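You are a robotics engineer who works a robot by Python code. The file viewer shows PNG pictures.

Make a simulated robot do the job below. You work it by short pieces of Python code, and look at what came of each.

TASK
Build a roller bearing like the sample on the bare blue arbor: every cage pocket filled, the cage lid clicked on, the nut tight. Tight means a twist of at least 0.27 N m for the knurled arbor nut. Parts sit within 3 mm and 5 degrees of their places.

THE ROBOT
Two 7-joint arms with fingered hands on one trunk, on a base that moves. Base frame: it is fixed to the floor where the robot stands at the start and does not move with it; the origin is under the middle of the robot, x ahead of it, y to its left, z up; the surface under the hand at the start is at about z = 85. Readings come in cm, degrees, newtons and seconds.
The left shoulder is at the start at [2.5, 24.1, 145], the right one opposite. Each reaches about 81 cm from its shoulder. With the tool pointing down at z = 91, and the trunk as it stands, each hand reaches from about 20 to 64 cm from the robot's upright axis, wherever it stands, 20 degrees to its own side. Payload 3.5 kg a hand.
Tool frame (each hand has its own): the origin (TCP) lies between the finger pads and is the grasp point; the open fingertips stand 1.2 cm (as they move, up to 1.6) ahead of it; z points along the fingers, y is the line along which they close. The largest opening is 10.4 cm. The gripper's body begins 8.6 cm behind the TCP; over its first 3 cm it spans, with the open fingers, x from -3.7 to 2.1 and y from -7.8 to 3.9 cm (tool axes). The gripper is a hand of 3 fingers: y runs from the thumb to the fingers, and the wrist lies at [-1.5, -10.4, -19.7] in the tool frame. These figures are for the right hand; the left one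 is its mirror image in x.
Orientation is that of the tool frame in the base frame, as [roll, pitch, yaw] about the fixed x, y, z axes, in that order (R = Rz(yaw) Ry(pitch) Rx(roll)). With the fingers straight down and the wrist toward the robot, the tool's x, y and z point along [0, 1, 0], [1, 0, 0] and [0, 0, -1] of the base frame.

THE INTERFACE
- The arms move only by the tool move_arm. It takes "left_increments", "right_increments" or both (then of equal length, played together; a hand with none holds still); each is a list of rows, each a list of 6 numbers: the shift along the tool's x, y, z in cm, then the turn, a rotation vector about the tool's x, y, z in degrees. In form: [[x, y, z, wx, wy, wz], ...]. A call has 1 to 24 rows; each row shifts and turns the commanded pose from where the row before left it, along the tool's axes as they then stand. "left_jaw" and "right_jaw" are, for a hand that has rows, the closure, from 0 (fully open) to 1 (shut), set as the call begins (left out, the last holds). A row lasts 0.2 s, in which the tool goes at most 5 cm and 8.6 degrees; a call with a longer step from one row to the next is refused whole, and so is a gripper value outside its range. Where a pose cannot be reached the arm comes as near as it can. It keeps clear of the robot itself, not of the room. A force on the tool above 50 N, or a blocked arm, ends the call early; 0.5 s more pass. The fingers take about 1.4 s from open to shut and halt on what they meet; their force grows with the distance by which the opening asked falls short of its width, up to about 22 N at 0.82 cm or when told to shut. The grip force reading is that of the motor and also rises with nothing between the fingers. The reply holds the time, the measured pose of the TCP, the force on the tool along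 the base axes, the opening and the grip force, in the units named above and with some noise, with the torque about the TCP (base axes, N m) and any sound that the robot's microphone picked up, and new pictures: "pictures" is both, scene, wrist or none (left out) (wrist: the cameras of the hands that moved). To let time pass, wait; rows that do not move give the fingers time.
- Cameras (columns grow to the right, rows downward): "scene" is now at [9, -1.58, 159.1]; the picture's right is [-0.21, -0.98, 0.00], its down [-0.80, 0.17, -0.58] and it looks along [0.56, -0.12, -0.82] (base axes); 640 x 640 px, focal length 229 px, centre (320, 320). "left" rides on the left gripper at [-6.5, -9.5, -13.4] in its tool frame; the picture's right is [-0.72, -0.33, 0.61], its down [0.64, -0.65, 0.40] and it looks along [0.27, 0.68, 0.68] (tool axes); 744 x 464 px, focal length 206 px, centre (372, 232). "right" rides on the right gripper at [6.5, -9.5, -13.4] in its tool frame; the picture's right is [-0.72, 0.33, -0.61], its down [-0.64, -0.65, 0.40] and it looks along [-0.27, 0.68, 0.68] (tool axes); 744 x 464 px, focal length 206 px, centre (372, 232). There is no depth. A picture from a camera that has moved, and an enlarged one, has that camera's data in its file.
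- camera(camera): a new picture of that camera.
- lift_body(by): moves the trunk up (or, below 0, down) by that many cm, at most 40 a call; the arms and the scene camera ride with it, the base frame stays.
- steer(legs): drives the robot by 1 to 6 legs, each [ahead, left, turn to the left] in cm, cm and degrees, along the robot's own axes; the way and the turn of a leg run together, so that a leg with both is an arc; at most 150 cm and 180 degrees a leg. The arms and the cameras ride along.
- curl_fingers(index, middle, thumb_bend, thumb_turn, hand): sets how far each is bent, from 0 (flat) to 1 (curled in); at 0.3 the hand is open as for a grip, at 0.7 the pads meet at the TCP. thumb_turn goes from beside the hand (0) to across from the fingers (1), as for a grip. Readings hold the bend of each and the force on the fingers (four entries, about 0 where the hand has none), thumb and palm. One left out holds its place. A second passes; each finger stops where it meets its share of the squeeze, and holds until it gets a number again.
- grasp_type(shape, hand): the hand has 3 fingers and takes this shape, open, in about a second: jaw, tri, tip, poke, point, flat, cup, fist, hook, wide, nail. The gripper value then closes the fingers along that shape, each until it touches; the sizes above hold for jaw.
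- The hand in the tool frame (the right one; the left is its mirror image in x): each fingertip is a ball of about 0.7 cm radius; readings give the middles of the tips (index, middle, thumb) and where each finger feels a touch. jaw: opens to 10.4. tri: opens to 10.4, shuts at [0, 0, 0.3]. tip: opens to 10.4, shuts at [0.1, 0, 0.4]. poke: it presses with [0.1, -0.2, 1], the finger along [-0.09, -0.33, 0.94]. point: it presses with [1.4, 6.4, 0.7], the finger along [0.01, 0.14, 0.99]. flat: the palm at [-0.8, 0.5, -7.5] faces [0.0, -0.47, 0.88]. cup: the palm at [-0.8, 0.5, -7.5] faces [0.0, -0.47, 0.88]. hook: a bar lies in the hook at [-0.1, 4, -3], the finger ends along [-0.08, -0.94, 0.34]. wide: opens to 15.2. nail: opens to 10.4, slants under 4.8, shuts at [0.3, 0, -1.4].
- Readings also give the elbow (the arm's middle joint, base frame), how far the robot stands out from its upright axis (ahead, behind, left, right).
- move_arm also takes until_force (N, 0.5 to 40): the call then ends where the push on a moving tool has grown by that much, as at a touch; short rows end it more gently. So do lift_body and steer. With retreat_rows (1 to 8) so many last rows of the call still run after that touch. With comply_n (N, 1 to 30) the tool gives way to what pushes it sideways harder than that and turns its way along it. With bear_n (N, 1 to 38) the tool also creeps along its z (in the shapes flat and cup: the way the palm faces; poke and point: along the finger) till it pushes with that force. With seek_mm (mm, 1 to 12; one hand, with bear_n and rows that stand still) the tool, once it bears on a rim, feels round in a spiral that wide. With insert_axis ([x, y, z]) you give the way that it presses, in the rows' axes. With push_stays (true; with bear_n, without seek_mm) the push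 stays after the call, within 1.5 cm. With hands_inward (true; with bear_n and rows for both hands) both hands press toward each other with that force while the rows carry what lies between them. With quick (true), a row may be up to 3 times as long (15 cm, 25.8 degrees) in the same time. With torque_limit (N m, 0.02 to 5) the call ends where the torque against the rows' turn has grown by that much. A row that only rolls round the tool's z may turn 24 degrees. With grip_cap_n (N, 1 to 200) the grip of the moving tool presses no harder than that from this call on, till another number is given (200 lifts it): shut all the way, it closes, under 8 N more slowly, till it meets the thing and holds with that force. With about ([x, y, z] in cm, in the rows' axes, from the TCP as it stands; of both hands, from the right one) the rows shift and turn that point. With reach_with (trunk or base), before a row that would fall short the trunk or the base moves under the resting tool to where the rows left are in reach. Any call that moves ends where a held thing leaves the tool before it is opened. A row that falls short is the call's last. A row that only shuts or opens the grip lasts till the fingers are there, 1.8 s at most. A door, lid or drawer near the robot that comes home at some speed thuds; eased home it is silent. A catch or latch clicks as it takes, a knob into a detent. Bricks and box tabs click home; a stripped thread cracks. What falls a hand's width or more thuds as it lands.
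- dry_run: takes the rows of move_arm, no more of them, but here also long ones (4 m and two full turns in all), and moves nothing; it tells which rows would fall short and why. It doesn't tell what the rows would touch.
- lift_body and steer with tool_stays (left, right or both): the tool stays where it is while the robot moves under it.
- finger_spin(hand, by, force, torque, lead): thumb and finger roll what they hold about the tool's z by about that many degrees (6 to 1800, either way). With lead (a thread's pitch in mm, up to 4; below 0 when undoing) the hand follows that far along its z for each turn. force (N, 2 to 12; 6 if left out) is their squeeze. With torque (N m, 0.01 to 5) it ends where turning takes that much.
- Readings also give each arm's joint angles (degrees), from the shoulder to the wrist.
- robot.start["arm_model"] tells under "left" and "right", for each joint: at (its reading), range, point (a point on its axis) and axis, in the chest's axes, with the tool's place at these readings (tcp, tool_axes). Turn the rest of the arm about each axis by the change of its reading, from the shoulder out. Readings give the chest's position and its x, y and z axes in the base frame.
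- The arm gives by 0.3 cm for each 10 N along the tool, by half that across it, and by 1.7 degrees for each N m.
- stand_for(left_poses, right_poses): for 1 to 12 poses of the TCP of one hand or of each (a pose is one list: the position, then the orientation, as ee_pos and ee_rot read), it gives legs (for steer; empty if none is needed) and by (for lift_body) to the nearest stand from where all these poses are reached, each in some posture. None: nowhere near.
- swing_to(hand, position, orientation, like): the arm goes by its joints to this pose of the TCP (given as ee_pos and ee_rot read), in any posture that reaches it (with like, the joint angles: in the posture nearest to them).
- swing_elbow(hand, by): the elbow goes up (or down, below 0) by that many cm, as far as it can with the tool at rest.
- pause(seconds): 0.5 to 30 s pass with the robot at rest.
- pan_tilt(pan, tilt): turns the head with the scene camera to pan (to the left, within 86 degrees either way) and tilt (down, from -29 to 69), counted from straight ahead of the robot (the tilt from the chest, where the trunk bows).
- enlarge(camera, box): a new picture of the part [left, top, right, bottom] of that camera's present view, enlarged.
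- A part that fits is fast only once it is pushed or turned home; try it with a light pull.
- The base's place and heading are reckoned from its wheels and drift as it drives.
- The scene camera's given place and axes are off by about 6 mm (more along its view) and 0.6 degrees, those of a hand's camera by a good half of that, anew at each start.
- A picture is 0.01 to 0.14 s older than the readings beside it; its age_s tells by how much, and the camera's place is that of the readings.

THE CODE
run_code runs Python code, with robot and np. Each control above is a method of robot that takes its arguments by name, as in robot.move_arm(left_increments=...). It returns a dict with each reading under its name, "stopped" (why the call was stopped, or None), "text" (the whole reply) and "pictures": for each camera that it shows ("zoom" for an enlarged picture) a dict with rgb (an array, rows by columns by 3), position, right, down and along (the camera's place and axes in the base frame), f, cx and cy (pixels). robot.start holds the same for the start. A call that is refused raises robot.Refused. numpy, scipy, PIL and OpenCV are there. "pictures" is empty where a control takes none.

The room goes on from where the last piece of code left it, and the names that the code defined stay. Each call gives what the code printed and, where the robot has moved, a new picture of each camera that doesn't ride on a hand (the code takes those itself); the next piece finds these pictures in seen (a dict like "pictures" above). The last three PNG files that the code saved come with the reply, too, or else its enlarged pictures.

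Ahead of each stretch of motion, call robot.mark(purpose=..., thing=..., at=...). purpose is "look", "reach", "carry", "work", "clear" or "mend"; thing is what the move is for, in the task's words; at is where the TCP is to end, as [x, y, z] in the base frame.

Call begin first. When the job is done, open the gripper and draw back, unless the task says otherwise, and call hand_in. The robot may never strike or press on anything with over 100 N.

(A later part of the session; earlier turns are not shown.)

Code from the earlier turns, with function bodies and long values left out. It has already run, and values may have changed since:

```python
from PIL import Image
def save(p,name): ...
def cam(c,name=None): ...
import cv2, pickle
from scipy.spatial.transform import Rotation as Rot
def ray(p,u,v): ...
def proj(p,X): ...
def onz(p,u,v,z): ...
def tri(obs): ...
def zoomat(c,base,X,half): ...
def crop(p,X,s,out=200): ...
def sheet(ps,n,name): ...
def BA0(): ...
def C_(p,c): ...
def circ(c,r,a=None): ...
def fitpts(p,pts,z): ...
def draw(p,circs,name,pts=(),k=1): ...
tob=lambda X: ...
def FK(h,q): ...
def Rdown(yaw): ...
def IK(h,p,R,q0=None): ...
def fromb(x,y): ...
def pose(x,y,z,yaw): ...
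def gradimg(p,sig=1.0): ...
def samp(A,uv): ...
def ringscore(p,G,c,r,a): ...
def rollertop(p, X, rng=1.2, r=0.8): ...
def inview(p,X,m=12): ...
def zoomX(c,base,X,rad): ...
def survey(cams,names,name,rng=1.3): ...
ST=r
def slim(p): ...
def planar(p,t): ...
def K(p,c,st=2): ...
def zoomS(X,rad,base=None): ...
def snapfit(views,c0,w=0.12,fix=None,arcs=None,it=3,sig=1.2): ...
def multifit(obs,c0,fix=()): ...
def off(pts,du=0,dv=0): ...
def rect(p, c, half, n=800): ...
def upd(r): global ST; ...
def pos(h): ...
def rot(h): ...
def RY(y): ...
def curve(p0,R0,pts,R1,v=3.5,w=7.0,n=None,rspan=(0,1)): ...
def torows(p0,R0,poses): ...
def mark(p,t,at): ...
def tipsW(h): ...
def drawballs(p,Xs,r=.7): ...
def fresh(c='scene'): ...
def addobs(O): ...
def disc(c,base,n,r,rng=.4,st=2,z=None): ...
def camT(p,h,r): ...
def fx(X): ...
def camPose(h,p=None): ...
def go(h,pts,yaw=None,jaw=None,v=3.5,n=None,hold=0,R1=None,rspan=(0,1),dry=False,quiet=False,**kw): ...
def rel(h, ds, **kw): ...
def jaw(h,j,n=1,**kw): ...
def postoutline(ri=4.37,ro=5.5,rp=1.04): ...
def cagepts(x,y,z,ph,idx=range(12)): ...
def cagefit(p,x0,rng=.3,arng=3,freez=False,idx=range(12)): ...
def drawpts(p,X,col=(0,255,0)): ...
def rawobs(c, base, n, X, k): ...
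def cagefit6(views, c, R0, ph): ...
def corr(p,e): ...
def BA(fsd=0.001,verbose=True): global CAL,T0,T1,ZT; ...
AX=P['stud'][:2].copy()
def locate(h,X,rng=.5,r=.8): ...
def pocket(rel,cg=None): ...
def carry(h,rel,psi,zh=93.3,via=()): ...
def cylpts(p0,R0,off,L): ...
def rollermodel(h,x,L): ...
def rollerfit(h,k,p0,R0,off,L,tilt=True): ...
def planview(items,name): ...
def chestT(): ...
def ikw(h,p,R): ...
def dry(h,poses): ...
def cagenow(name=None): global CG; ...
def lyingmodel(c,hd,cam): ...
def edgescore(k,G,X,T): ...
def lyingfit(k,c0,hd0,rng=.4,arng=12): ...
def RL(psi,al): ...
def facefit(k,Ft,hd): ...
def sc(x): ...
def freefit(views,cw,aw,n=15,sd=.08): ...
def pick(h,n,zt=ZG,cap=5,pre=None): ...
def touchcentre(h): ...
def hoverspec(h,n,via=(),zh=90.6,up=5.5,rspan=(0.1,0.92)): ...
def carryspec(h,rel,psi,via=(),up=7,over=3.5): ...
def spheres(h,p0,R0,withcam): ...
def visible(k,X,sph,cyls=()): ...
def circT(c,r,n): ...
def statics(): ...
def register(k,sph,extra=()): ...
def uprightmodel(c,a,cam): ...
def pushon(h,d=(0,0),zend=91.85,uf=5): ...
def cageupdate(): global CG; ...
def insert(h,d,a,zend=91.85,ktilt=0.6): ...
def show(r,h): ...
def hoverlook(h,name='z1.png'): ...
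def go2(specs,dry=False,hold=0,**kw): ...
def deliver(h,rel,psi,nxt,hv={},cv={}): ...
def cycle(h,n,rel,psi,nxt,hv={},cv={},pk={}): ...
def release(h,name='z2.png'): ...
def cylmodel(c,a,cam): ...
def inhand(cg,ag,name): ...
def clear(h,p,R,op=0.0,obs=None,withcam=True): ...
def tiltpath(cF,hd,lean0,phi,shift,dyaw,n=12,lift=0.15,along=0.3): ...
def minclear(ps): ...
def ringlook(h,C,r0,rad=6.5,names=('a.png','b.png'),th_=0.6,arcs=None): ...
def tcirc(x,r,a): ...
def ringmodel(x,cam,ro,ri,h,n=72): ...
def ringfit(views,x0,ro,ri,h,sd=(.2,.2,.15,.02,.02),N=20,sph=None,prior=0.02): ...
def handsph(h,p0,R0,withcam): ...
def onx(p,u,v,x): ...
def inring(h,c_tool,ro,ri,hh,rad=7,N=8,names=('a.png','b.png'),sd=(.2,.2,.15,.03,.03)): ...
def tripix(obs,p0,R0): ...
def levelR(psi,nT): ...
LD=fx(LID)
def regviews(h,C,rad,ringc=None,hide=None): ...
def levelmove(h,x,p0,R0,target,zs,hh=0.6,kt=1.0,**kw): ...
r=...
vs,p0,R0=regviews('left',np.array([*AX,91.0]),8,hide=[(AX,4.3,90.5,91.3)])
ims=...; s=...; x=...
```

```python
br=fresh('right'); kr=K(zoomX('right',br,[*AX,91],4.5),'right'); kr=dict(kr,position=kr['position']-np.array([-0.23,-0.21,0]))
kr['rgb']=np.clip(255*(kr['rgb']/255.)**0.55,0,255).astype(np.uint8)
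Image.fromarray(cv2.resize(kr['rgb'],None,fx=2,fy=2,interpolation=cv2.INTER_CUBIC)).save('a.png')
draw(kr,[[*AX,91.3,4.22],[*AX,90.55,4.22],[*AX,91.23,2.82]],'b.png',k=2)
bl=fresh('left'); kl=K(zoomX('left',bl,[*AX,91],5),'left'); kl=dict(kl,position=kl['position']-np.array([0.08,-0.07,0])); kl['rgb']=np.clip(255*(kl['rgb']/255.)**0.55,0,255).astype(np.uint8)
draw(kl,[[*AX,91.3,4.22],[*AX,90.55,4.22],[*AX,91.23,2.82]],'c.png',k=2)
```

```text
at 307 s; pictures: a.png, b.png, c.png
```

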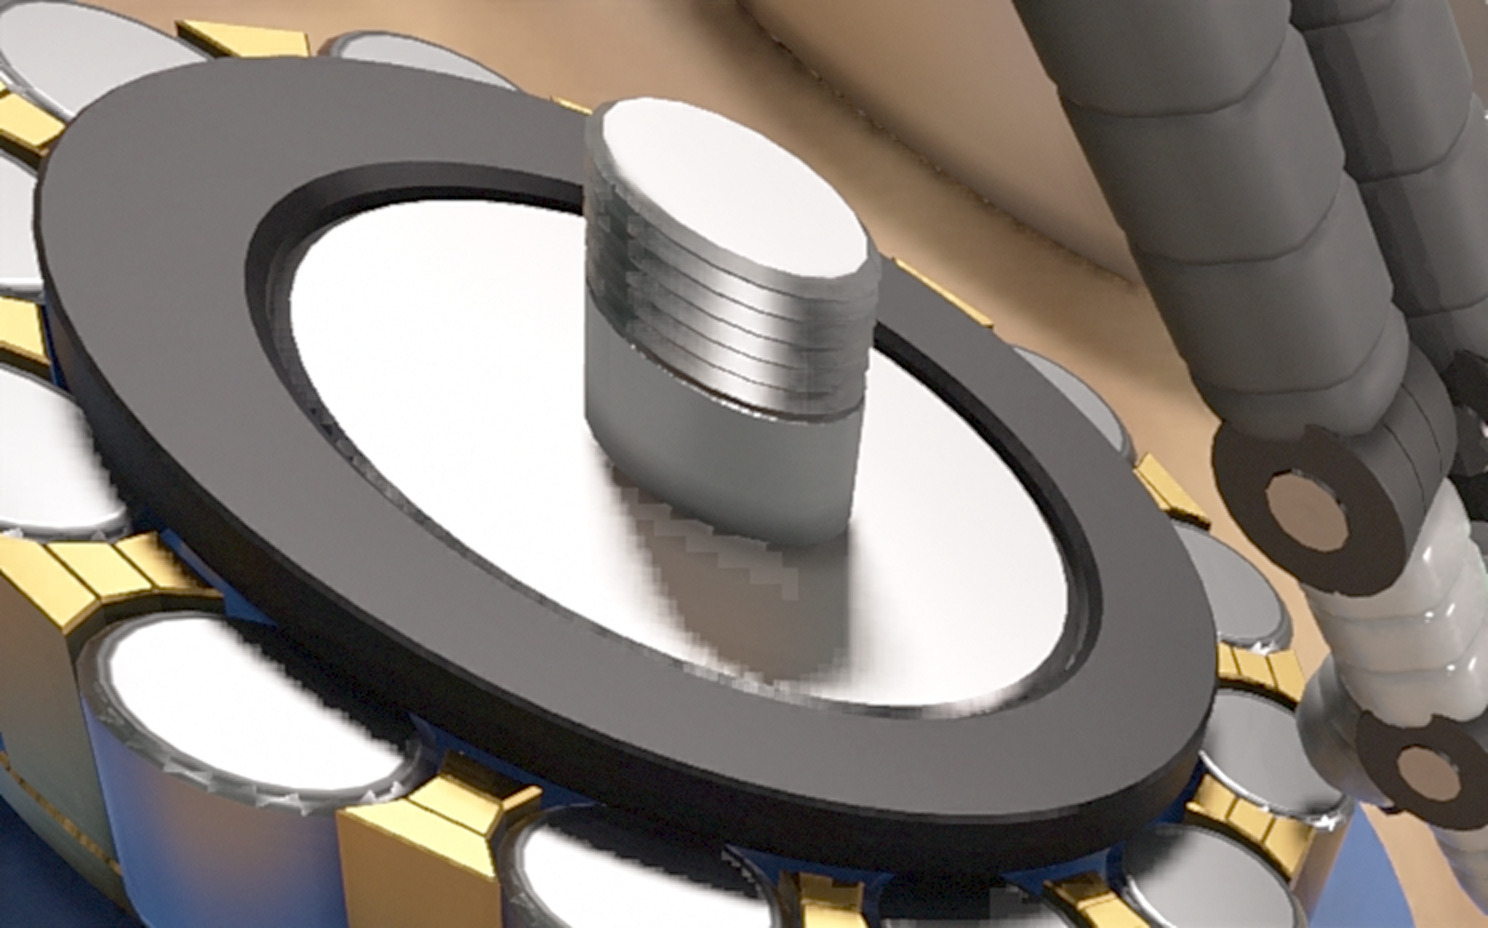

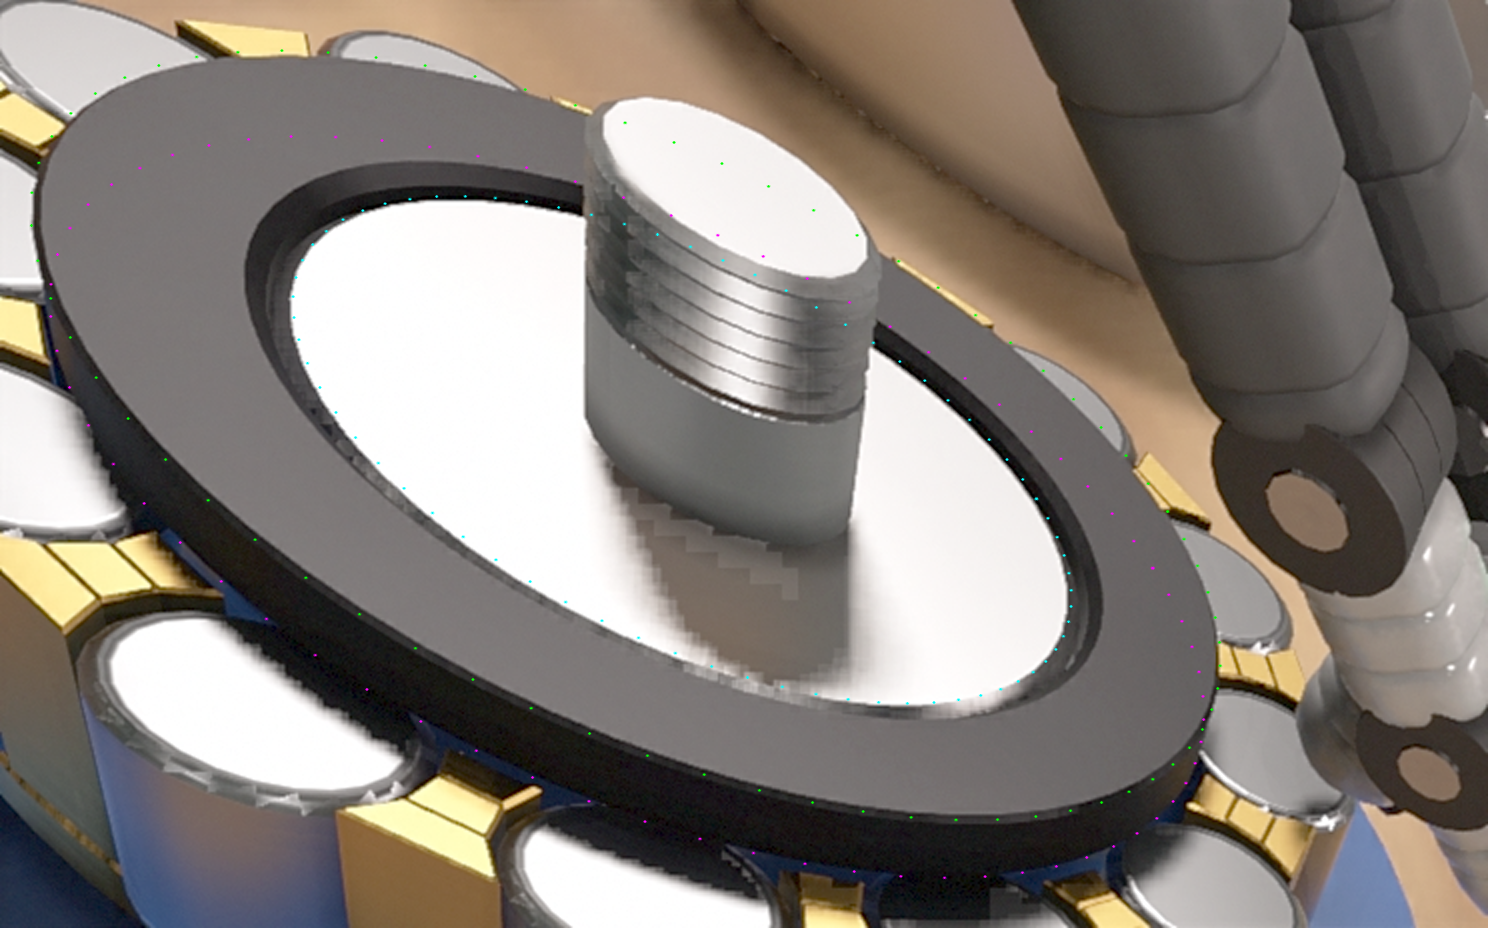

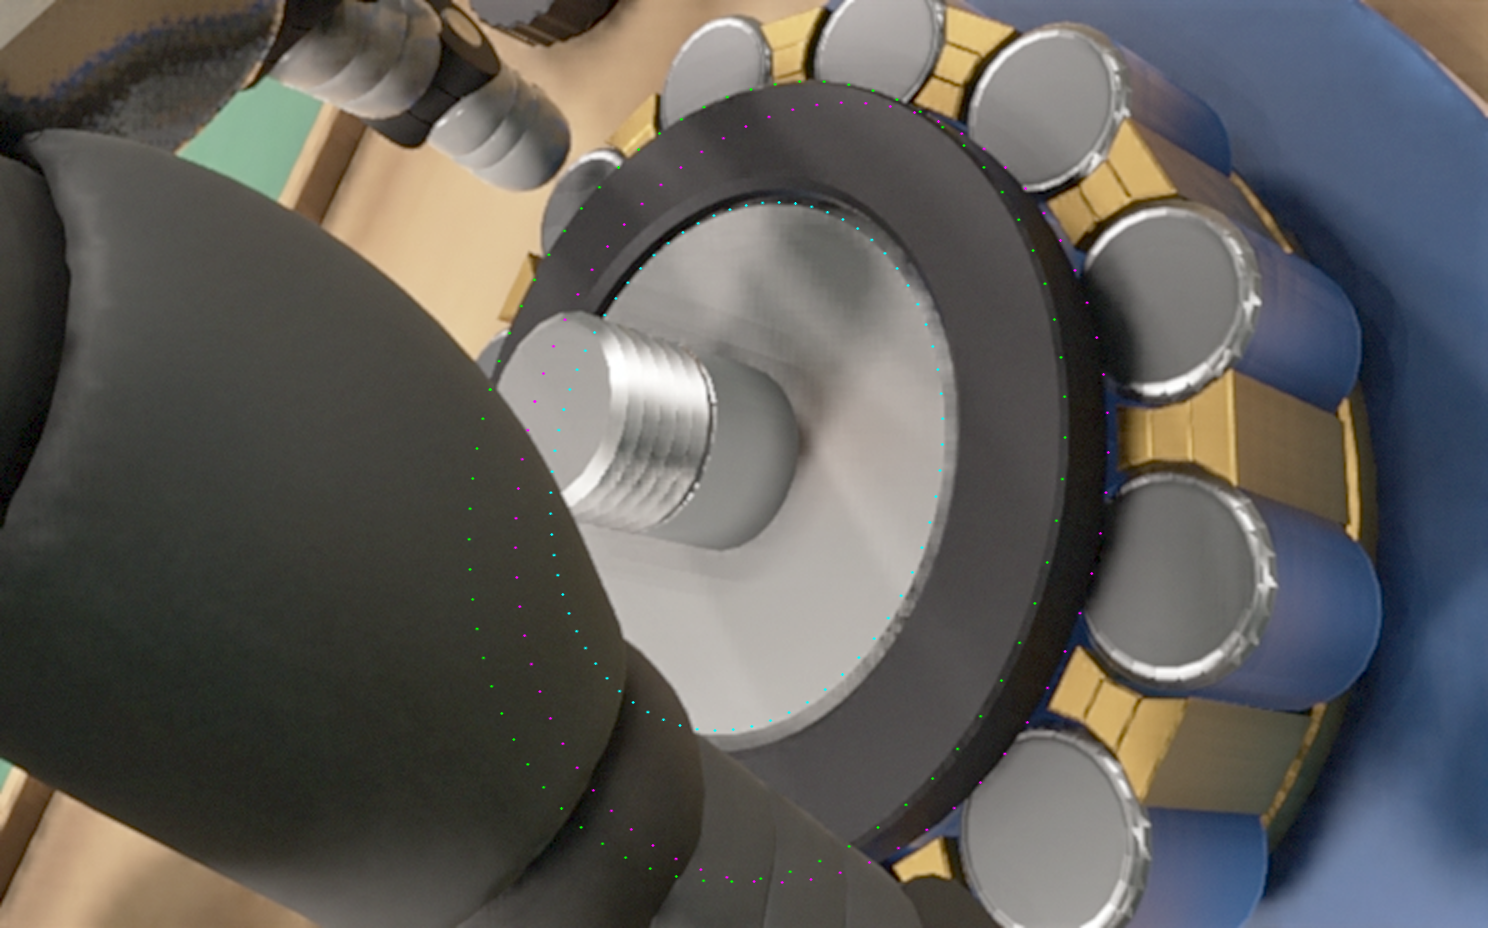

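```python
OC=np.array([81.7,22.83,89.3])
def wallpose(h,C,beta,gam=0,depth=0.7):
    psi=beta-180 if h=='left' else beta
    R=RY(psi)@Rot.from_euler('x',gam,degrees=True).as_matrix()
    u=np.array([np.cos(np.radians(psi)),np.sin(np.radians(psi)),0])
    return np.asarray(C,float)-6.35*u-[0,0,depth]-R@[0,0,0.36],R
print(RY(0)@Rot.from_euler('x',10,degrees=True).as_matrix()@[0,0,-1])
for beta in (55,65,75,85):
    for gam in (0,12):
        o=[]
        for h in ('left','right'):
            ps_=[wallpose(h,OC+[0,0,4],beta,gam),wallpose(h,OC,beta,gam),wallpose(h,OC+[0,0,8.5],beta,gam),wallpose(h,[*AX,98],75,gam),wallpose(h,[*AX,92.6],75,gam)]
            o.append(dry(h,ps_).split('\n')[0][:230])
        print(beta,gam,o)
```

```text
[ 0.17 -0.    0.98]
55 0 ['left hand would fall short: row 2 (row 2: the arm is stretched; short by 1.7 cm and 0.0 degrees; another posture of the arm reaches the last pose; with reach_with the robot looks for a place from which the rows are in reach)', 'every row is in reach']
55 12 ['every row is in reach', 'every row is in reach']
65 0 ['every row is in reach', 'every row is in reach']
65 12 ['every row is in reach', 'right hand would fall short: row 2 (row 2: joint 2 at its end (1 is at the shoulder); short by 3.0 cm and 0.0 degrees; another posture of the arm reaches the last pose; with reach_with the robot looks for a place from which the ro']
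75 0 ['every row is in reach', 'right hand would fall short: row 2 (row 2: joint 2 at its end (1 is at the shoulder); short by 3.0 cm and 0.0 degrees; another posture of the arm reaches the last pose; with reach_with the robot looks for a place from which the ro']
75 12 ['every row is in reach', 'right hand would fall short: row 1, 2, 3 (row 1: joint 2 at its end (1 is at the shoulder); short by 2.3 cm and 4.0 degrees; another posture of the arm reaches the last pose; with reach_with the robot looks for a place from which ']
85 0 ['every row is in reach', 'right hand would fall short: row 1, 2, 3 (row 1: the arm is stretched; short by 3.2 cm and 6.0 degrees; another posture of the arm reaches the last pose; with reach_with the robot looks for a place from which the rows are in reach']
85 12 ['every row is in reach', 'right hand would fall short: row 1, 2, 3 (row 1: joint 2 at its end (1 is at the shoulder); short by 4.4 cm and 8.0 degrees; another posture of the arm reaches the last pose; with reach_with the robot looks for a place from which ']
at 307 s; pictures: scene
```

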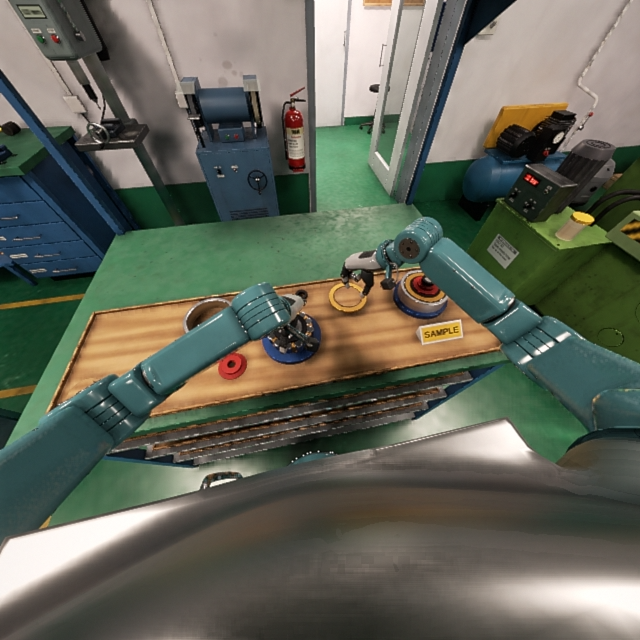

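```python
mark('reach','cage lid',[70.0,-15.4,88.0])
r=upd(robot.grasp_type(shape='jaw',hand='right'))
r=upd(robot.curl_fingers(index=0.04,middle=0.09,thumb_bend=0.41,hand='right')); show(r,'right'); print(r['right_bend'])
b=fresh('right'); k=K(zoomX('right',b,LD,7.5),'right'); ks=zoomS(LD,8,fresh('scene')); p0,R0=camPose('right',b)
x,s,ims=ringfit([k,ks],[*LD,0,0],5.55,4.3,0.5,sph=[handsph('right',p0,R0,False),handsph('right',p0,R0,True)],N=8,sd=(.2,.2,.1,.005,.005)); print(x,s)
for rr in (5.5,4.35): print(snapfit([k,ks],[*x[:3],rr],w=0.12,arcs=(100,260)))
save(ims[0],'a.png'); save(ims[1],'b.png')
```

```text
t 309.6 right [70.17, -15.4, 92.86] [179.9, 0.3, 112.2] F [-0.2, -1.0, 0.3] w 9.05 tips [[0.73, 5.97, 0.09], [-1.0, 6.93, 0.09], [0.27, -4.56, 0.34]] ff [0.1, 0.0, 0.0, 0.1, 0.1, 0.1] touch None q [40.8, 37.4, -34.7, 100.4, 51.7, -70.7, -1.9]
[0.31, 0.24, 0.44, 0.97]
[ 72.34 -14.88  87.64   0.     0.01] 8.059678013372327
[ 72.55 -15.04  87.42   5.53   0.01  72.  ]
[ 72.53 -15.06  87.45   4.34   0.02  68.  ]
at 310 s; pictures: scene, a.png, b.png
```

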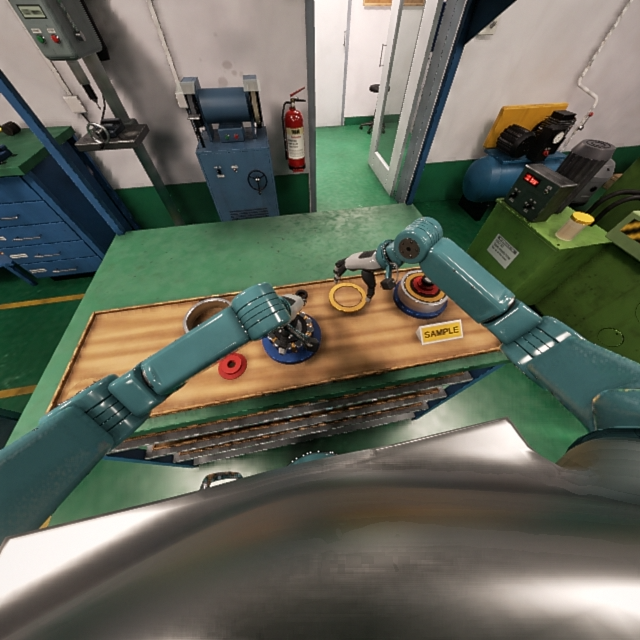

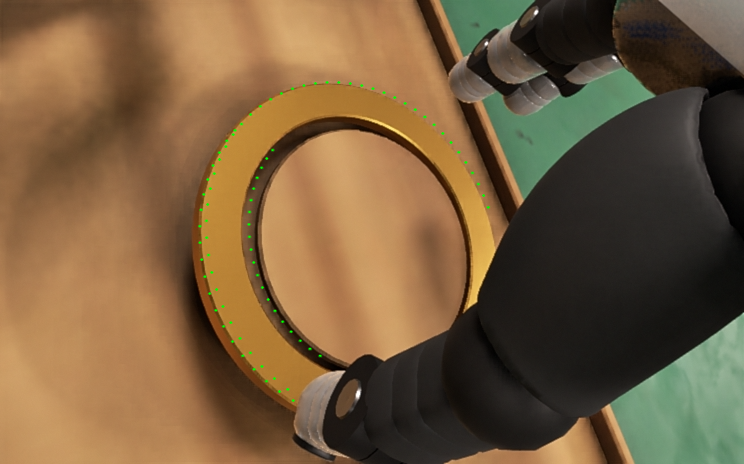

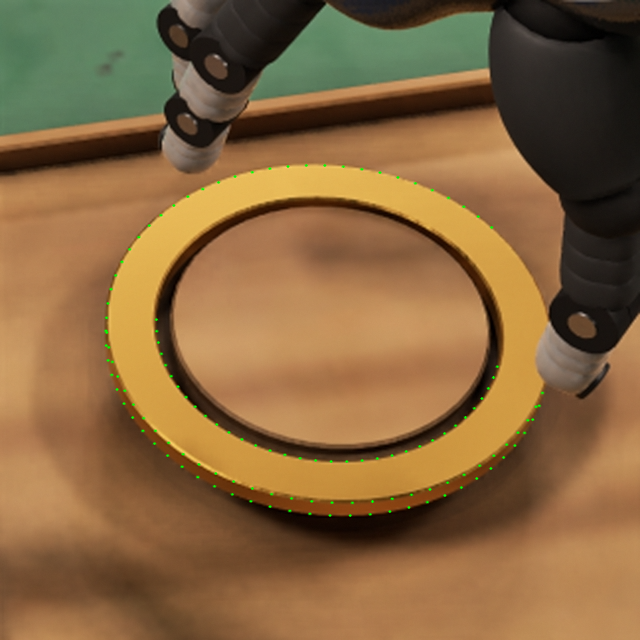

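```python
k2=dict(k,position=k['position']-np.array([-0.23,-0.21,0]))
for rr in (5.5,4.35): print(snapfit([k2,ks],[*LD,rr],w=0.2,arcs=(100,260)),snapfit([ks],[*LD,rr],w=0.2,fix=[2],arcs=(80,280)),snapfit([k2],[*LD,rr],w=0.2,fix=[2],arcs=(80,280)))
cL=np.array([-0.3,2.5,0])
RLid=RY(22)@Rot.from_euler('x',3.8,degrees=True).as_matrix()
tl=np.array([-0.3,2.5,0.03])   # mid-plane of the lid in the tool frame
gl=np.array([LD[0],LD[1],87.62])-RLid@tl
pw,Rw=wallpose('left',OC+[0,0,5.5],65); pl=camPose('left')[0]
sp={'left':dict(pts=[pl+[0,0,7],pw+[-3,0,5],pw],R1=Rw,rspan=(0.15,0.97)),'right':dict(pts=[gl+[0,0,2.0]],R1=RLid)}
go2(sp,dry=True)
path=curve(*camPose('left'),sp['left']['pts'],Rw,rspan=(0.15,0.97)); tl_=np.array(ST['left_fingertips'])
print([round(min((p+R@t)[2] for t in tl_),1) for p,R in path]); print([round(min(np.linalg.norm((p+R@t)[:2]-AX) for t in tl_),1) for p,R in path])
```

```text
[ 72.09 -14.7   87.98   5.52   0.02 101.  ] [ 72.21 -14.78  87.89   5.49   0.    57.  ] [ 72.15 -14.63  87.89   5.49   0.01  39.  ]
[ 72.15 -14.76  87.85   4.35   0.02 107.  ] [ 72.19 -14.78  87.89   4.33   0.02  60.  ] [ 72.09 -14.69  87.89   4.32   0.02  49.  ]
17 every row is in reach
left fingertips at the last pose, as now bent (base frame): [[79.9, 21.1, 95.7], [82.5, 21.8, 94.2], [86.7, 34.0, 94.3]]
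right fingertips at the last pose, as now bent (base frame): [[75.0, -12.4, 89.4], [76.9, -13.7, 89.4], [65.5, -16.8, 90.0]]
[np.float64(92.0), np.float64(93.1), np.float64(94.8), np.float64(96.5), np.float64(97.6), np.float64(98.2), np.float64(98.6), np.float64(98.8), np.float64(98.8), np.float64(98.8), np.float64(98.6), np.float64(98.2), np.float64(97.6), np.float64(96.6), np.float64(95.4), np.float64(94.6), np.float64(94.2)]
[np.float64(5.7), np.float64(5.7), np.float64(5.8), np.float64(6.2), np.float64(6.8), np.float64(6.9), np.float64(7.2), np.float64(8.0), np.float64(9.2), np.float64(10.6), np.float64(12.4), np.float64(14.3), np.float64(16.4), np.float64(18.3), np.float64(19.5), np.float64(20.0), np.float64(20.2)]
at 310 s; pictures: scene
```

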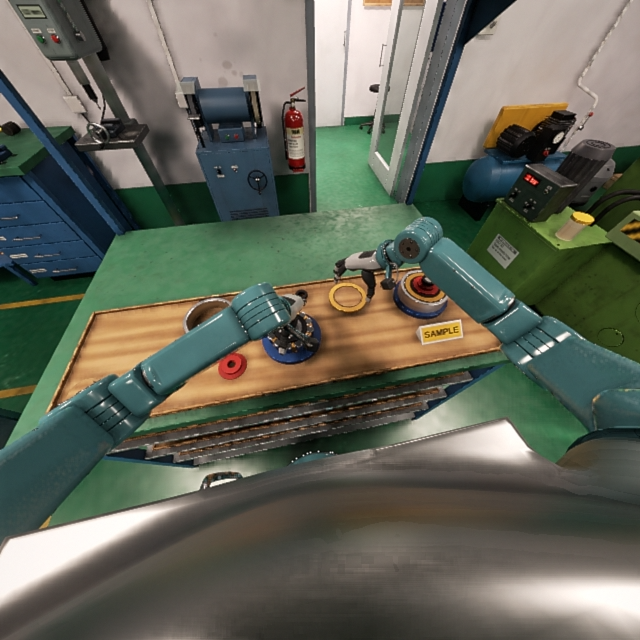

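```python
LD=np.array([72.16,-14.76,87.89])
sp['right']['pts']=[gl+[-0.2,-0.15,2.0]]
r=go2(sp); print(r['right_bend'])
b=fresh('right'); p0,R0=camPose('right',b); k=K(zoomX('right',b,LD,7.5),'right')
x,s,ims=ringfit([k],[*LD,0,0],5.51,4.34,0.5,sph=[handsph('right',p0,R0,False)],N=14,sd=(.2,.2,.1,.004,.004)); print(x,s,'tool',R0.T@(x[:3]-p0)); save(ims[0],'a.png')
ks=zoomS(LD,9,fresh('scene')); draw(ks,[[*LD,5.5]],'b.png',[p0+R0@t for t in r['right_fingertips']])
```

```text
t 313.5 left [84.48, 28.5, 94.46] [-179.8, 0.2, -25.3] F [0.7, -1.1, 0.6] w 13.17 tips [[-0.96, 8.66, -1.43], [1.12, 6.92, 0.22], [-0.29, -5.93, 0.02]] ff [0.1, 0.0, 0.1, 0.0, 0.1, 0.0] touch None q [67.3, 30.3, -44.6, 48.9, 89.3, -95.6, -89.4]
   cam-pose [84.51 28.71 94.33] err [ 0.12  0.12 -0.13] rot err [ 0.29  0.18 -0.26]
t 313.5 right [69.88, -15.55, 89.94] [-176.6, -0.1, 112.0] F [-0.1, 0.4, -0.1] w 7.91 tips [[0.77, 4.77, 0.61], [-1.16, 9.14, -0.72], [0.27, -4.56, 0.34]] ff [0.0, 0.1, 0.0, 0.0, 0.0, 0.1] touch None q [40.5, 36.2, -36.6, 96.3, 51.0, -70.7, -3.4]
   cam-pose [ 69.76 -15.66  90.02] err [ 0.23 -0.08  0.21] rot err [ 0.15 -0.26  0.06]
[0.35, 0.11, 0.41, 0.97]
[ 72.18 -14.91  87.93   0.    -0.  ] 2.9762725967258383 tool [-0.21  2.65  1.94]
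at 314 s; pictures: scene, a.png, b.png
```

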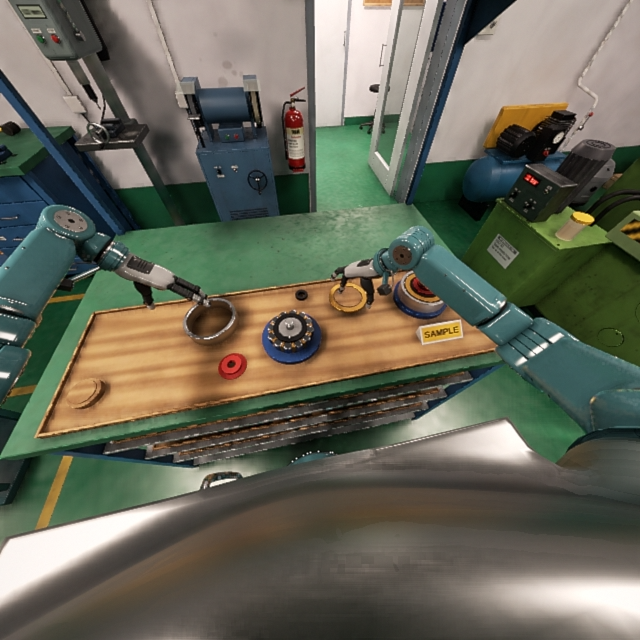

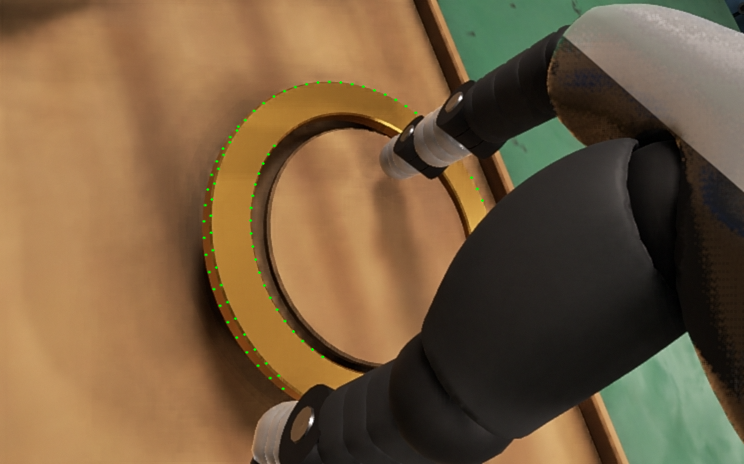

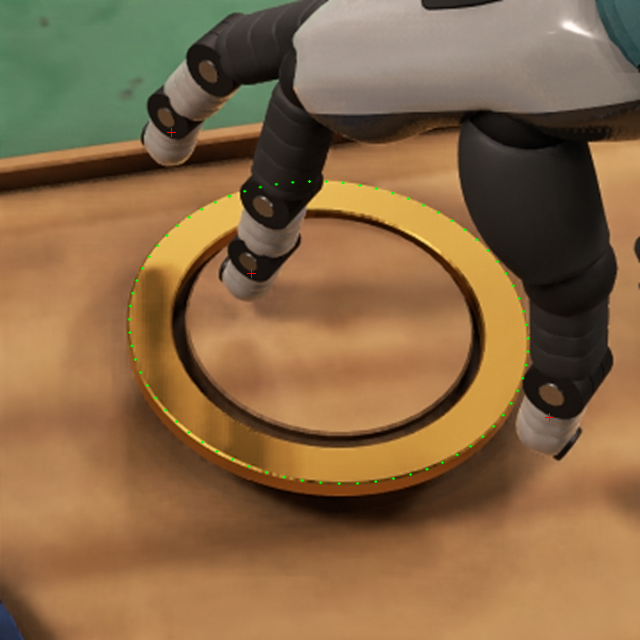

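```python
r=upd(robot.curl_fingers(index=0.05,middle=0.07,hand='right')); show(r,'right'); print(r['right_bend'])
r=upd(robot.pause(seconds=1.0)); show(r,'right'); print(r['right_bend'])
```

```text
t 314.8 right [69.89, -15.56, 89.95] [-176.6, -0.1, 112.0] F [0.3, 0.9, 0.3] w 8.78 tips [[0.73, 5.65, 0.3], [-1.22, 9.5, -1.01], [0.19, -4.53, 0.27]] ff [0.0, 0.1, 0.1, 0.1, 0.1, 0.1] touch None q [40.5, 36.2, -36.6, 96.3, 51.0, -70.7, -3.4]
[0.32, 0.08, 0.36, 0.97]
t 315.8 right [69.89, -15.56, 89.95] [-176.6, -0.1, 112.0] F [0.0, 0.8, -0.2] w 10.24 tips [[0.87, 6.23, 0.13], [-1.1, 9.64, -0.99], [0.26, -5.4, 0.08]] ff [0.0, 0.0, 0.1, 0.0, 0.0, 0.0] touch None q [40.5, 36.2, -36.6, 96.3, 51.0, -70.7, -3.4]
[0.27, 0.07, 0.13, 1.0]
at 316 s; pictures: scene
```

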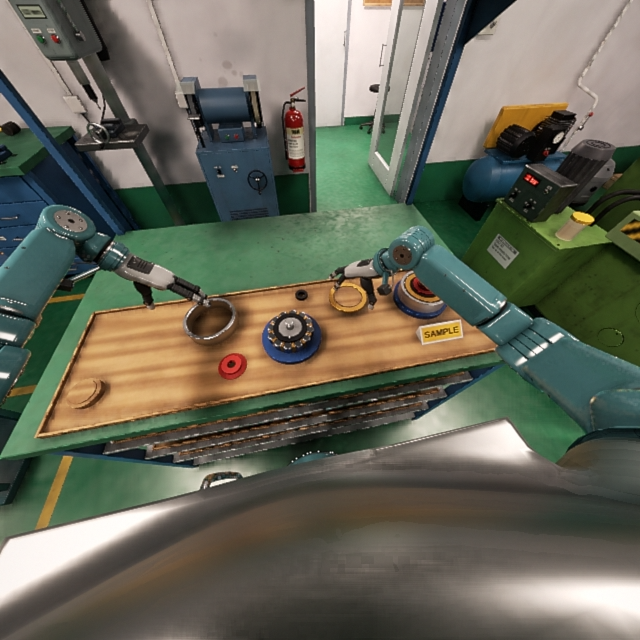

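```python
for i in range(2):
    r=upd(robot.pause(seconds=1.0)); show(r,'right'); print(r['right_bend'],r['right_gripper_force'],r['right_shape'])
```

```text
t 316.8 right [69.89, -15.56, 89.95] [-176.6, -0.1, 112.0] F [-0.4, -0.3, 0.7] w 11.64 tips [[0.79, 6.8, -0.09], [-1.1, 9.64, -0.99], [1.62, -6.31, -0.22]] ff [0.1, 0.0, 0.0, 0.1, 0.0, 0.0] touch None q [40.5, 36.2, -36.6, 96.3, 51.0, -70.7, -3.4]
[0.24, 0.07, 0.07, 0.99] 0.1 fingers
t 317.8 right [69.89, -15.56, 89.95] [-176.6, -0.1, 112.0] F [-0.5, 0.1, -0.1] w 12.8 tips [[1.02, 7.67, -0.71], [-1.1, 9.64, -0.99], [1.34, -6.53, -0.18]] ff [0.0, 0.0, 0.0, 0.0, 0.1, 0.1] touch None q [40.5, 36.2, -36.6, 96.3, 51.0, -70.7, -3.4]
[0.17, 0.07, 0.13, 0.98] 0.2 fingers
at 318 s; pictures: scene
```

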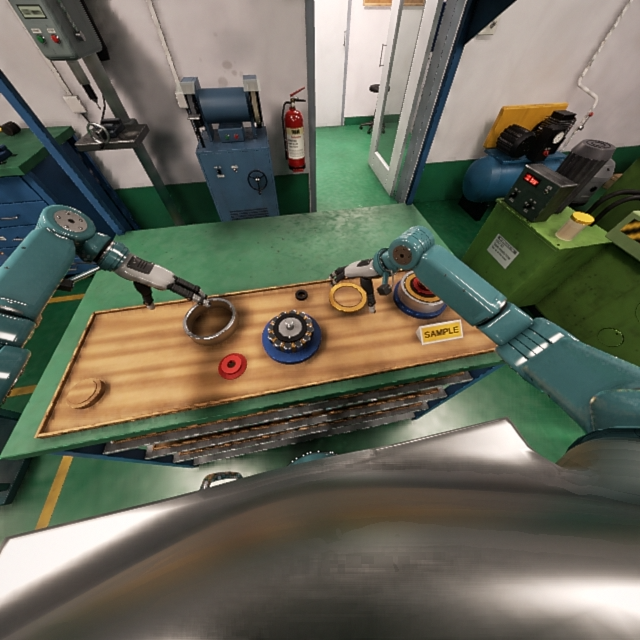

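```python
r=upd(robot.pause(seconds=2.0)); show(r,'right'); print(r['right_bend'],r['right_gripper_force'],r['right_shape'])
```

```text
t 319.8 right [69.89, -15.55, 89.95] [-176.6, -0.1, 112.0] F [-0.5, -0.6, 0.1] w 12.68 tips [[0.94, 7.5, -0.44], [-1.1, 9.64, -0.99], [0.74, -6.68, -0.15]] ff [0.1, 0.1, 0.0, 0.0, 0.0, 0.0] touch None q [40.5, 36.2, -36.6, 96.3, 51.0, -70.7, -3.4]
[0.18, 0.07, 0.17, 0.99] 0.1 fingers
at 320 s; pictures: scene
```

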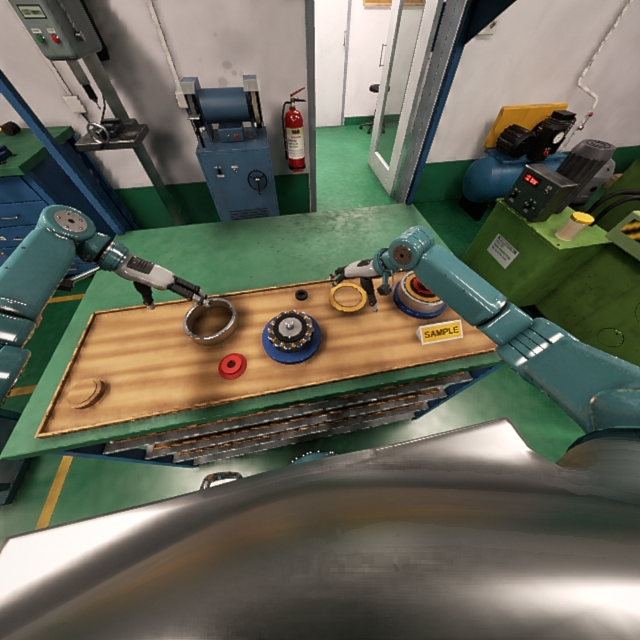

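```python
mark('mend','cage lid',pos('right'))
r=upd(robot.grasp_type(shape='jaw',hand='right')); show(r,'right'); print(r['right_bend'],r['right_shape'])
r=jaw('right',0.0,n=3); print(r['right_bend'],r['right_shape'])
```

```text
t 320.7 right [69.89, -15.55, 89.95] [-176.6, -0.1, 112.0] F [0.1, -0.3, -0.6] w 10.14 tips [[0.64, 5.81, 0.25], [-1.01, 6.08, 0.37], [-0.05, -6.03, 0.22]] ff [0.1, 0.1, 0.0, 0.1, 0.0, 0.0] touch None q [40.5, 36.2, -36.6, 96.3, 51.0, -70.7, -3.4]
[0.31, 0.3, 0.28, 0.97] jaw
t 321.4 right [69.89, -15.56, 89.95] [-176.6, -0.1, 112.0] F [0.7, 0.2, 0.2] w 9.68 tips [[0.64, 5.81, 0.25], [-1.04, 5.86, 0.34], [-0.05, -6.03, 0.22]] ff [0.0, 0.0, 0.1, 0.1, 0.0, 0.0] touch None q [40.5, 36.2, -36.6, 96.3, 51.0, -70.7, -3.4]
[0.31, 0.3, 0.29, 0.97] jaw
at 321 s; pictures: scene
```

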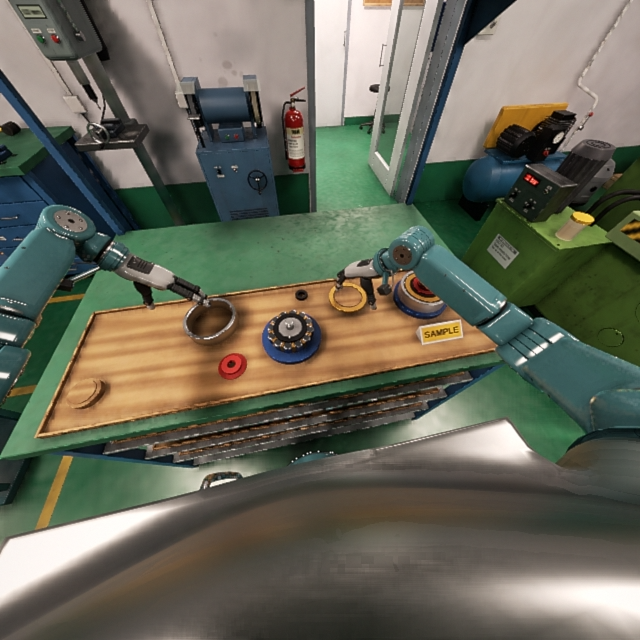

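```python
mark('reach','cage lid',gl)
r=upd(robot.curl_fingers(index=0.06,middle=0.09,hand='right')); show(r,'right'); print(r['right_bend'])
r=upd(robot.pause(seconds=0.8)); show(r,'right'); print(r['right_bend'])
```

```text
t 322.8 right [69.89, -15.55, 89.95] [-176.6, -0.1, 112.0] F [-0.5, 0.7, 0.6] w 11.48 tips [[0.82, 6.87, -0.3], [-1.16, 7.16, 0.09], [0.02, -6.02, 0.04]] ff [0.0, 0.0, 0.1, 0.0, 0.1, 0.1] touch None q [40.5, 36.2, -36.6, 96.3, 51.0, -70.7, -3.4]
[0.24, 0.23, 0.26, 0.97]
t 323.6 right [69.89, -15.55, 89.95] [-176.6, -0.1, 112.0] F [0.1, 0.1, -0.4] w 12.18 tips [[0.9, 7.66, -0.58], [-1.11, 8.08, -0.37], [0.02, -6.02, 0.04]] ff [0.0, 0.0, 0.0, 0.0, 0.0, 0.1] touch None q [40.5, 36.2, -36.6, 96.3, 51.0, -70.7, -3.4]
[0.17, 0.17, 0.34, 0.98]
at 324 s; pictures: scene
```

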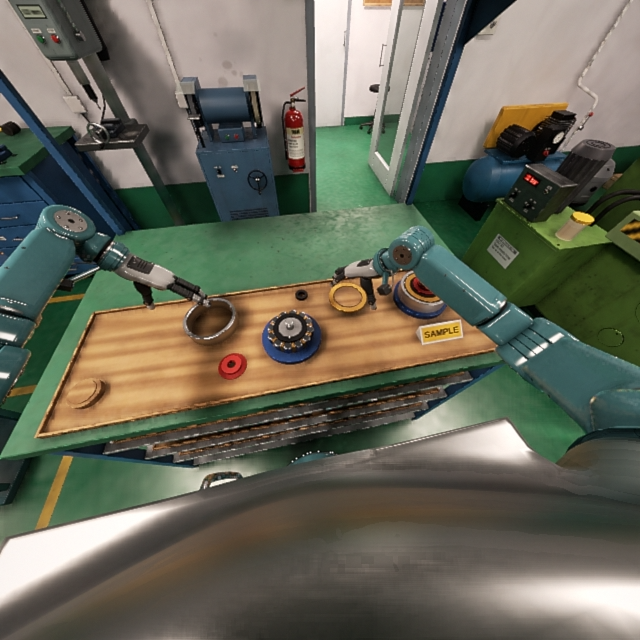

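```python
r=upd(robot.pause(seconds=1.4)); show(r,'right'); print(r['right_bend'])
if r['right_bend'][0]<0.1:
    r=upd(robot.curl_fingers(thumb_bend=0.41,hand='right')); show(r,'right'); print(r['right_bend'])
```

```text
t 325.0 right [69.89, -15.55, 89.95] [-176.6, -0.1, 112.0] F [-0.2, 0.3, 0.3] w 12.26 tips [[0.86, 7.7, -0.81], [-1.1, 8.54, -0.46], [0.02, -6.02, 0.04]] ff [0.0, 0.0, 0.0, 0.0, 0.1, 0.0] touch None q [40.5, 36.2, -36.6, 96.3, 51.0, -70.7, -3.4]
[0.16, 0.15, 0.34, 0.98]
at 325 s; pictures: scene
```

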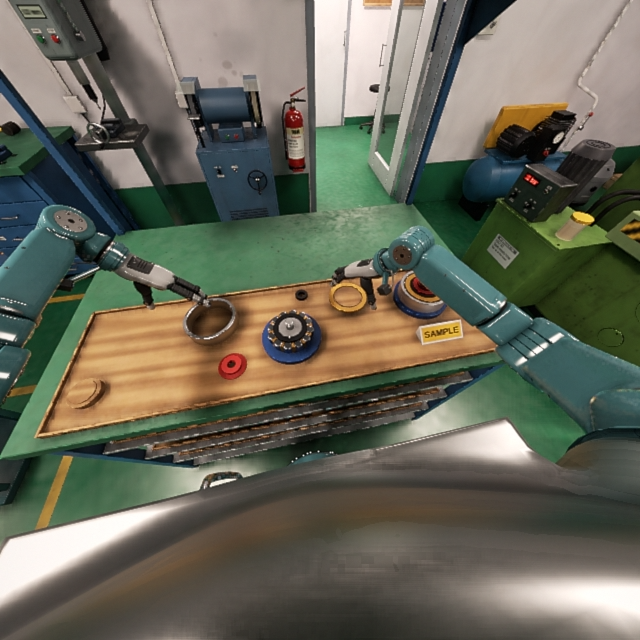

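```python
r=upd(robot.curl_fingers(index=0.06,middle=0.09,hand='right')); show(r,'right'); print(r['right_bend']); print(r['text'][-400:])
```

```text
t 325.9 right [69.89, -15.55, 89.95] [-176.6, -0.1, 112.0] F [-1.2, -0.3, 0.5] w 12.36 tips [[0.89, 7.78, -0.75], [-1.1, 8.54, -0.46], [0.02, -6.02, 0.04]] ff [0.0, 0.0, 0.0, 0.1, 0.0, 0.0] touch None q [40.5, 36.2, -36.6, 96.3, 51.0, -70.7, -3.4]
[0.15, 0.15, 0.34, 0.98]
2, -6.02, 0.04]]
right_joint angles: [40.5, 36.2, -36.6, 96.3, 51.0, -70.7, -3.4]
right_elbow: [35.0, -27.23, 105.45]
trunk travel left (down, up): [-34.4, 41.0]
robot x, y, heading: [24.75, 17.42, -15.4]
stands out: [62.5, 24.0, 44.9, 48.2]
chest position: [28.08, 16.71, 125.1]
chest axes: [[0.9601, -0.2629, -0.0951], [0.2641, 0.9645, 0.0], [0.0917, -0.0251, 0.9955]]
head pan, tilt: [-12.1, 54.8]
at 326 s; pictures: scene
```

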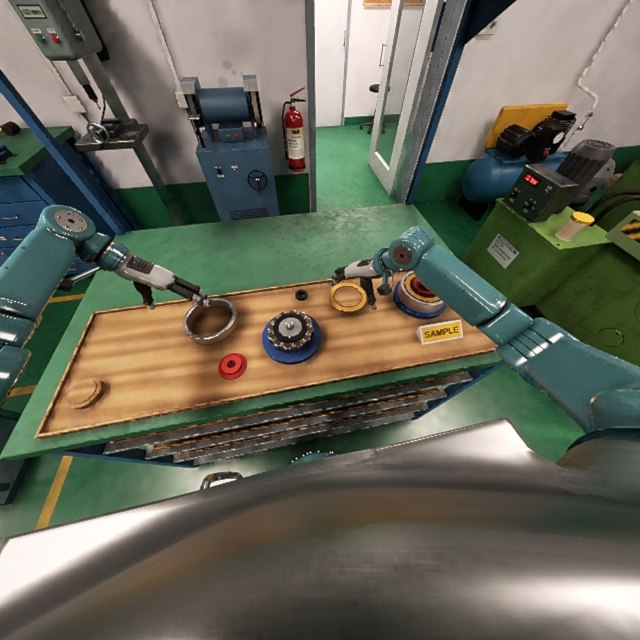

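```python
r=upd(robot.curl_fingers(index=0.0,middle=0.05,hand='right')); show(r,'right'); print(r['right_bend'])
```

```text
t 327.2 right [69.89, -15.55, 89.95] [-176.6, -0.1, 112.0] F [-0.8, -0.1, 0.2] w 12.22 tips [[0.92, 7.65, -0.6], [-1.14, 9.02, -0.69], [0.02, -6.02, 0.04]] ff [0.0, 0.0, 0.0, 0.1, 0.0, 0.0] touch None q [40.5, 36.2, -36.6, 96.3, 51.0, -70.7, -3.4]
[0.16, 0.12, 0.34, 0.98]
at 327 s; pictures: scene
```

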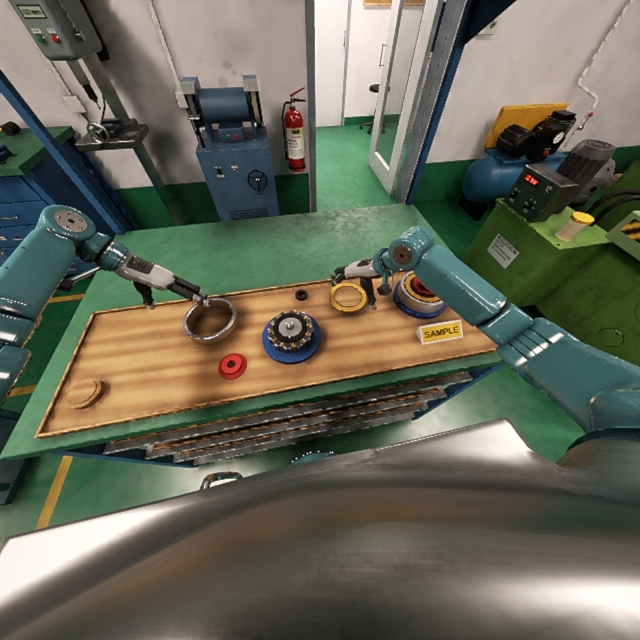

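```python
r=upd(robot.curl_fingers(thumb_bend=0.42,hand='right')); show(r,'right'); print(r['right_bend'])
tT=np.array([0.55,-3.55,0.45]); tM=np.array([-1.12,8.55,-0.47])
def lidR(head,lam,tT=tT,tM=tM):
    u=(tM-tT)/np.linalg.norm(tM-tT); w=np.array([0,0,1.])-u[2]*u; w/=np.linalg.norm(w); A=np.stack([np.cross(u,w),u,w],1)
    return RL(head,lam)@A.T
mid=(tT+tM)/2
for lam in (25,32):
    R=lidR(14.3,lam); g=np.array([LD[0],LD[1],87.63])-R@mid; g2=np.array([*AX,91.0])-R@mid
    print(lam,[np.round(g+R@t-LD,2) for t in (r['right_fingertips'][0],tM,tT)],dry('right',[(g,R),(g2+[0,0,6],R),(g2,R)]).split('\n')[0])
    C,Rr=handsph('right',g2,R,True); print('  stud clearance',np.min(np.hypot(np.maximum(np.linalg.norm(C[:,:2]-AX,axis=1)-1,0),np.maximum(C[:,2]-93.8,0))-Rr))
    C,Rr=handsph('right',g,R,True); print('  sample clearance',np.min(np.hypot(np.maximum(np.linalg.norm(C[:,:2]-[63.2,-34.8],axis=1)-6.8,0),np.maximum(C[:,2]-94,0))-Rr))
```

```text
t 328.5 right [69.89, -15.55, 89.95] [-176.6, -0.1, 112.0] F [-0.6, 0.2, -0.1] w 12.27 tips [[0.99, 7.52, -0.44], [-1.14, 9.66, -1.14], [0.01, -6.34, 0.07]] ff [0.0, 0.1, 0.0, 0.0, 0.0, 0.0] touch None q [40.5, 36.2, -36.6, 96.3, 51.0, -70.7, -3.4]
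[0.17, 0.07, 0.23, 0.98]
25 [array([4.24, 2.87, 0.63]), array([ 5.93,  1.51, -0.26]), array([-5.93, -1.51, -0.26])] every row is in reach
  stud clearance 1.0728180874192055
  sample clearance 4.162358538687256
32 [array([4.27, 2.76, 0.83]), array([ 5.93,  1.51, -0.26]), array([-5.93, -1.51, -0.26])] every row is in reach
  stud clearance 1.1052128916518096
  sample clearance 2.6252301271242002
at 328 s; pictures: scene
```

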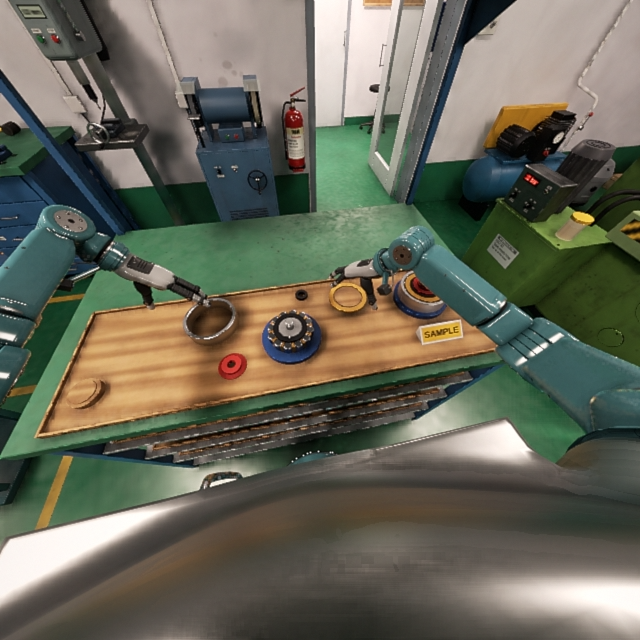

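```python
r=upd(robot.curl_fingers(index=0.16,middle=0.11,thumb_bend=0.42,hand='right')); show(r,'right'); print(r['right_bend'])
r=upd(robot.pause(seconds=1.0)); show(r,'right'); print(r['right_bend'])
```

```text
t 329.8 right [69.89, -15.56, 89.95] [-176.6, -0.1, 112.0] F [0.3, 1.2, -0.4] w 12.62 tips [[0.86, 7.71, -0.62], [-1.1, 9.02, -0.75], [0.01, -6.43, -0.01]] ff [0.0, 0.0, 0.0, 0.0, 0.0, 0.1] touch None q [40.5, 36.2, -36.6, 96.3, 51.0, -70.7, -3.4]
[0.16, 0.1, 0.25, 0.97]
t 330.8 right [69.89, -15.55, 89.95] [-176.6, -0.1, 112.0] F [-0.2, 0.9, -0.8] w 12.58 tips [[0.86, 7.71, -0.62], [-1.15, 9.0, -0.69], [0.14, -6.38, -0.04]] ff [0.0, 0.1, 0.0, 0.1, 0.0, 0.0] touch None q [40.5, 36.2, -36.6, 96.3, 51.0, -70.7, -3.4]
[0.16, 0.11, 0.22, 0.98]
at 331 s; pictures: scene
```

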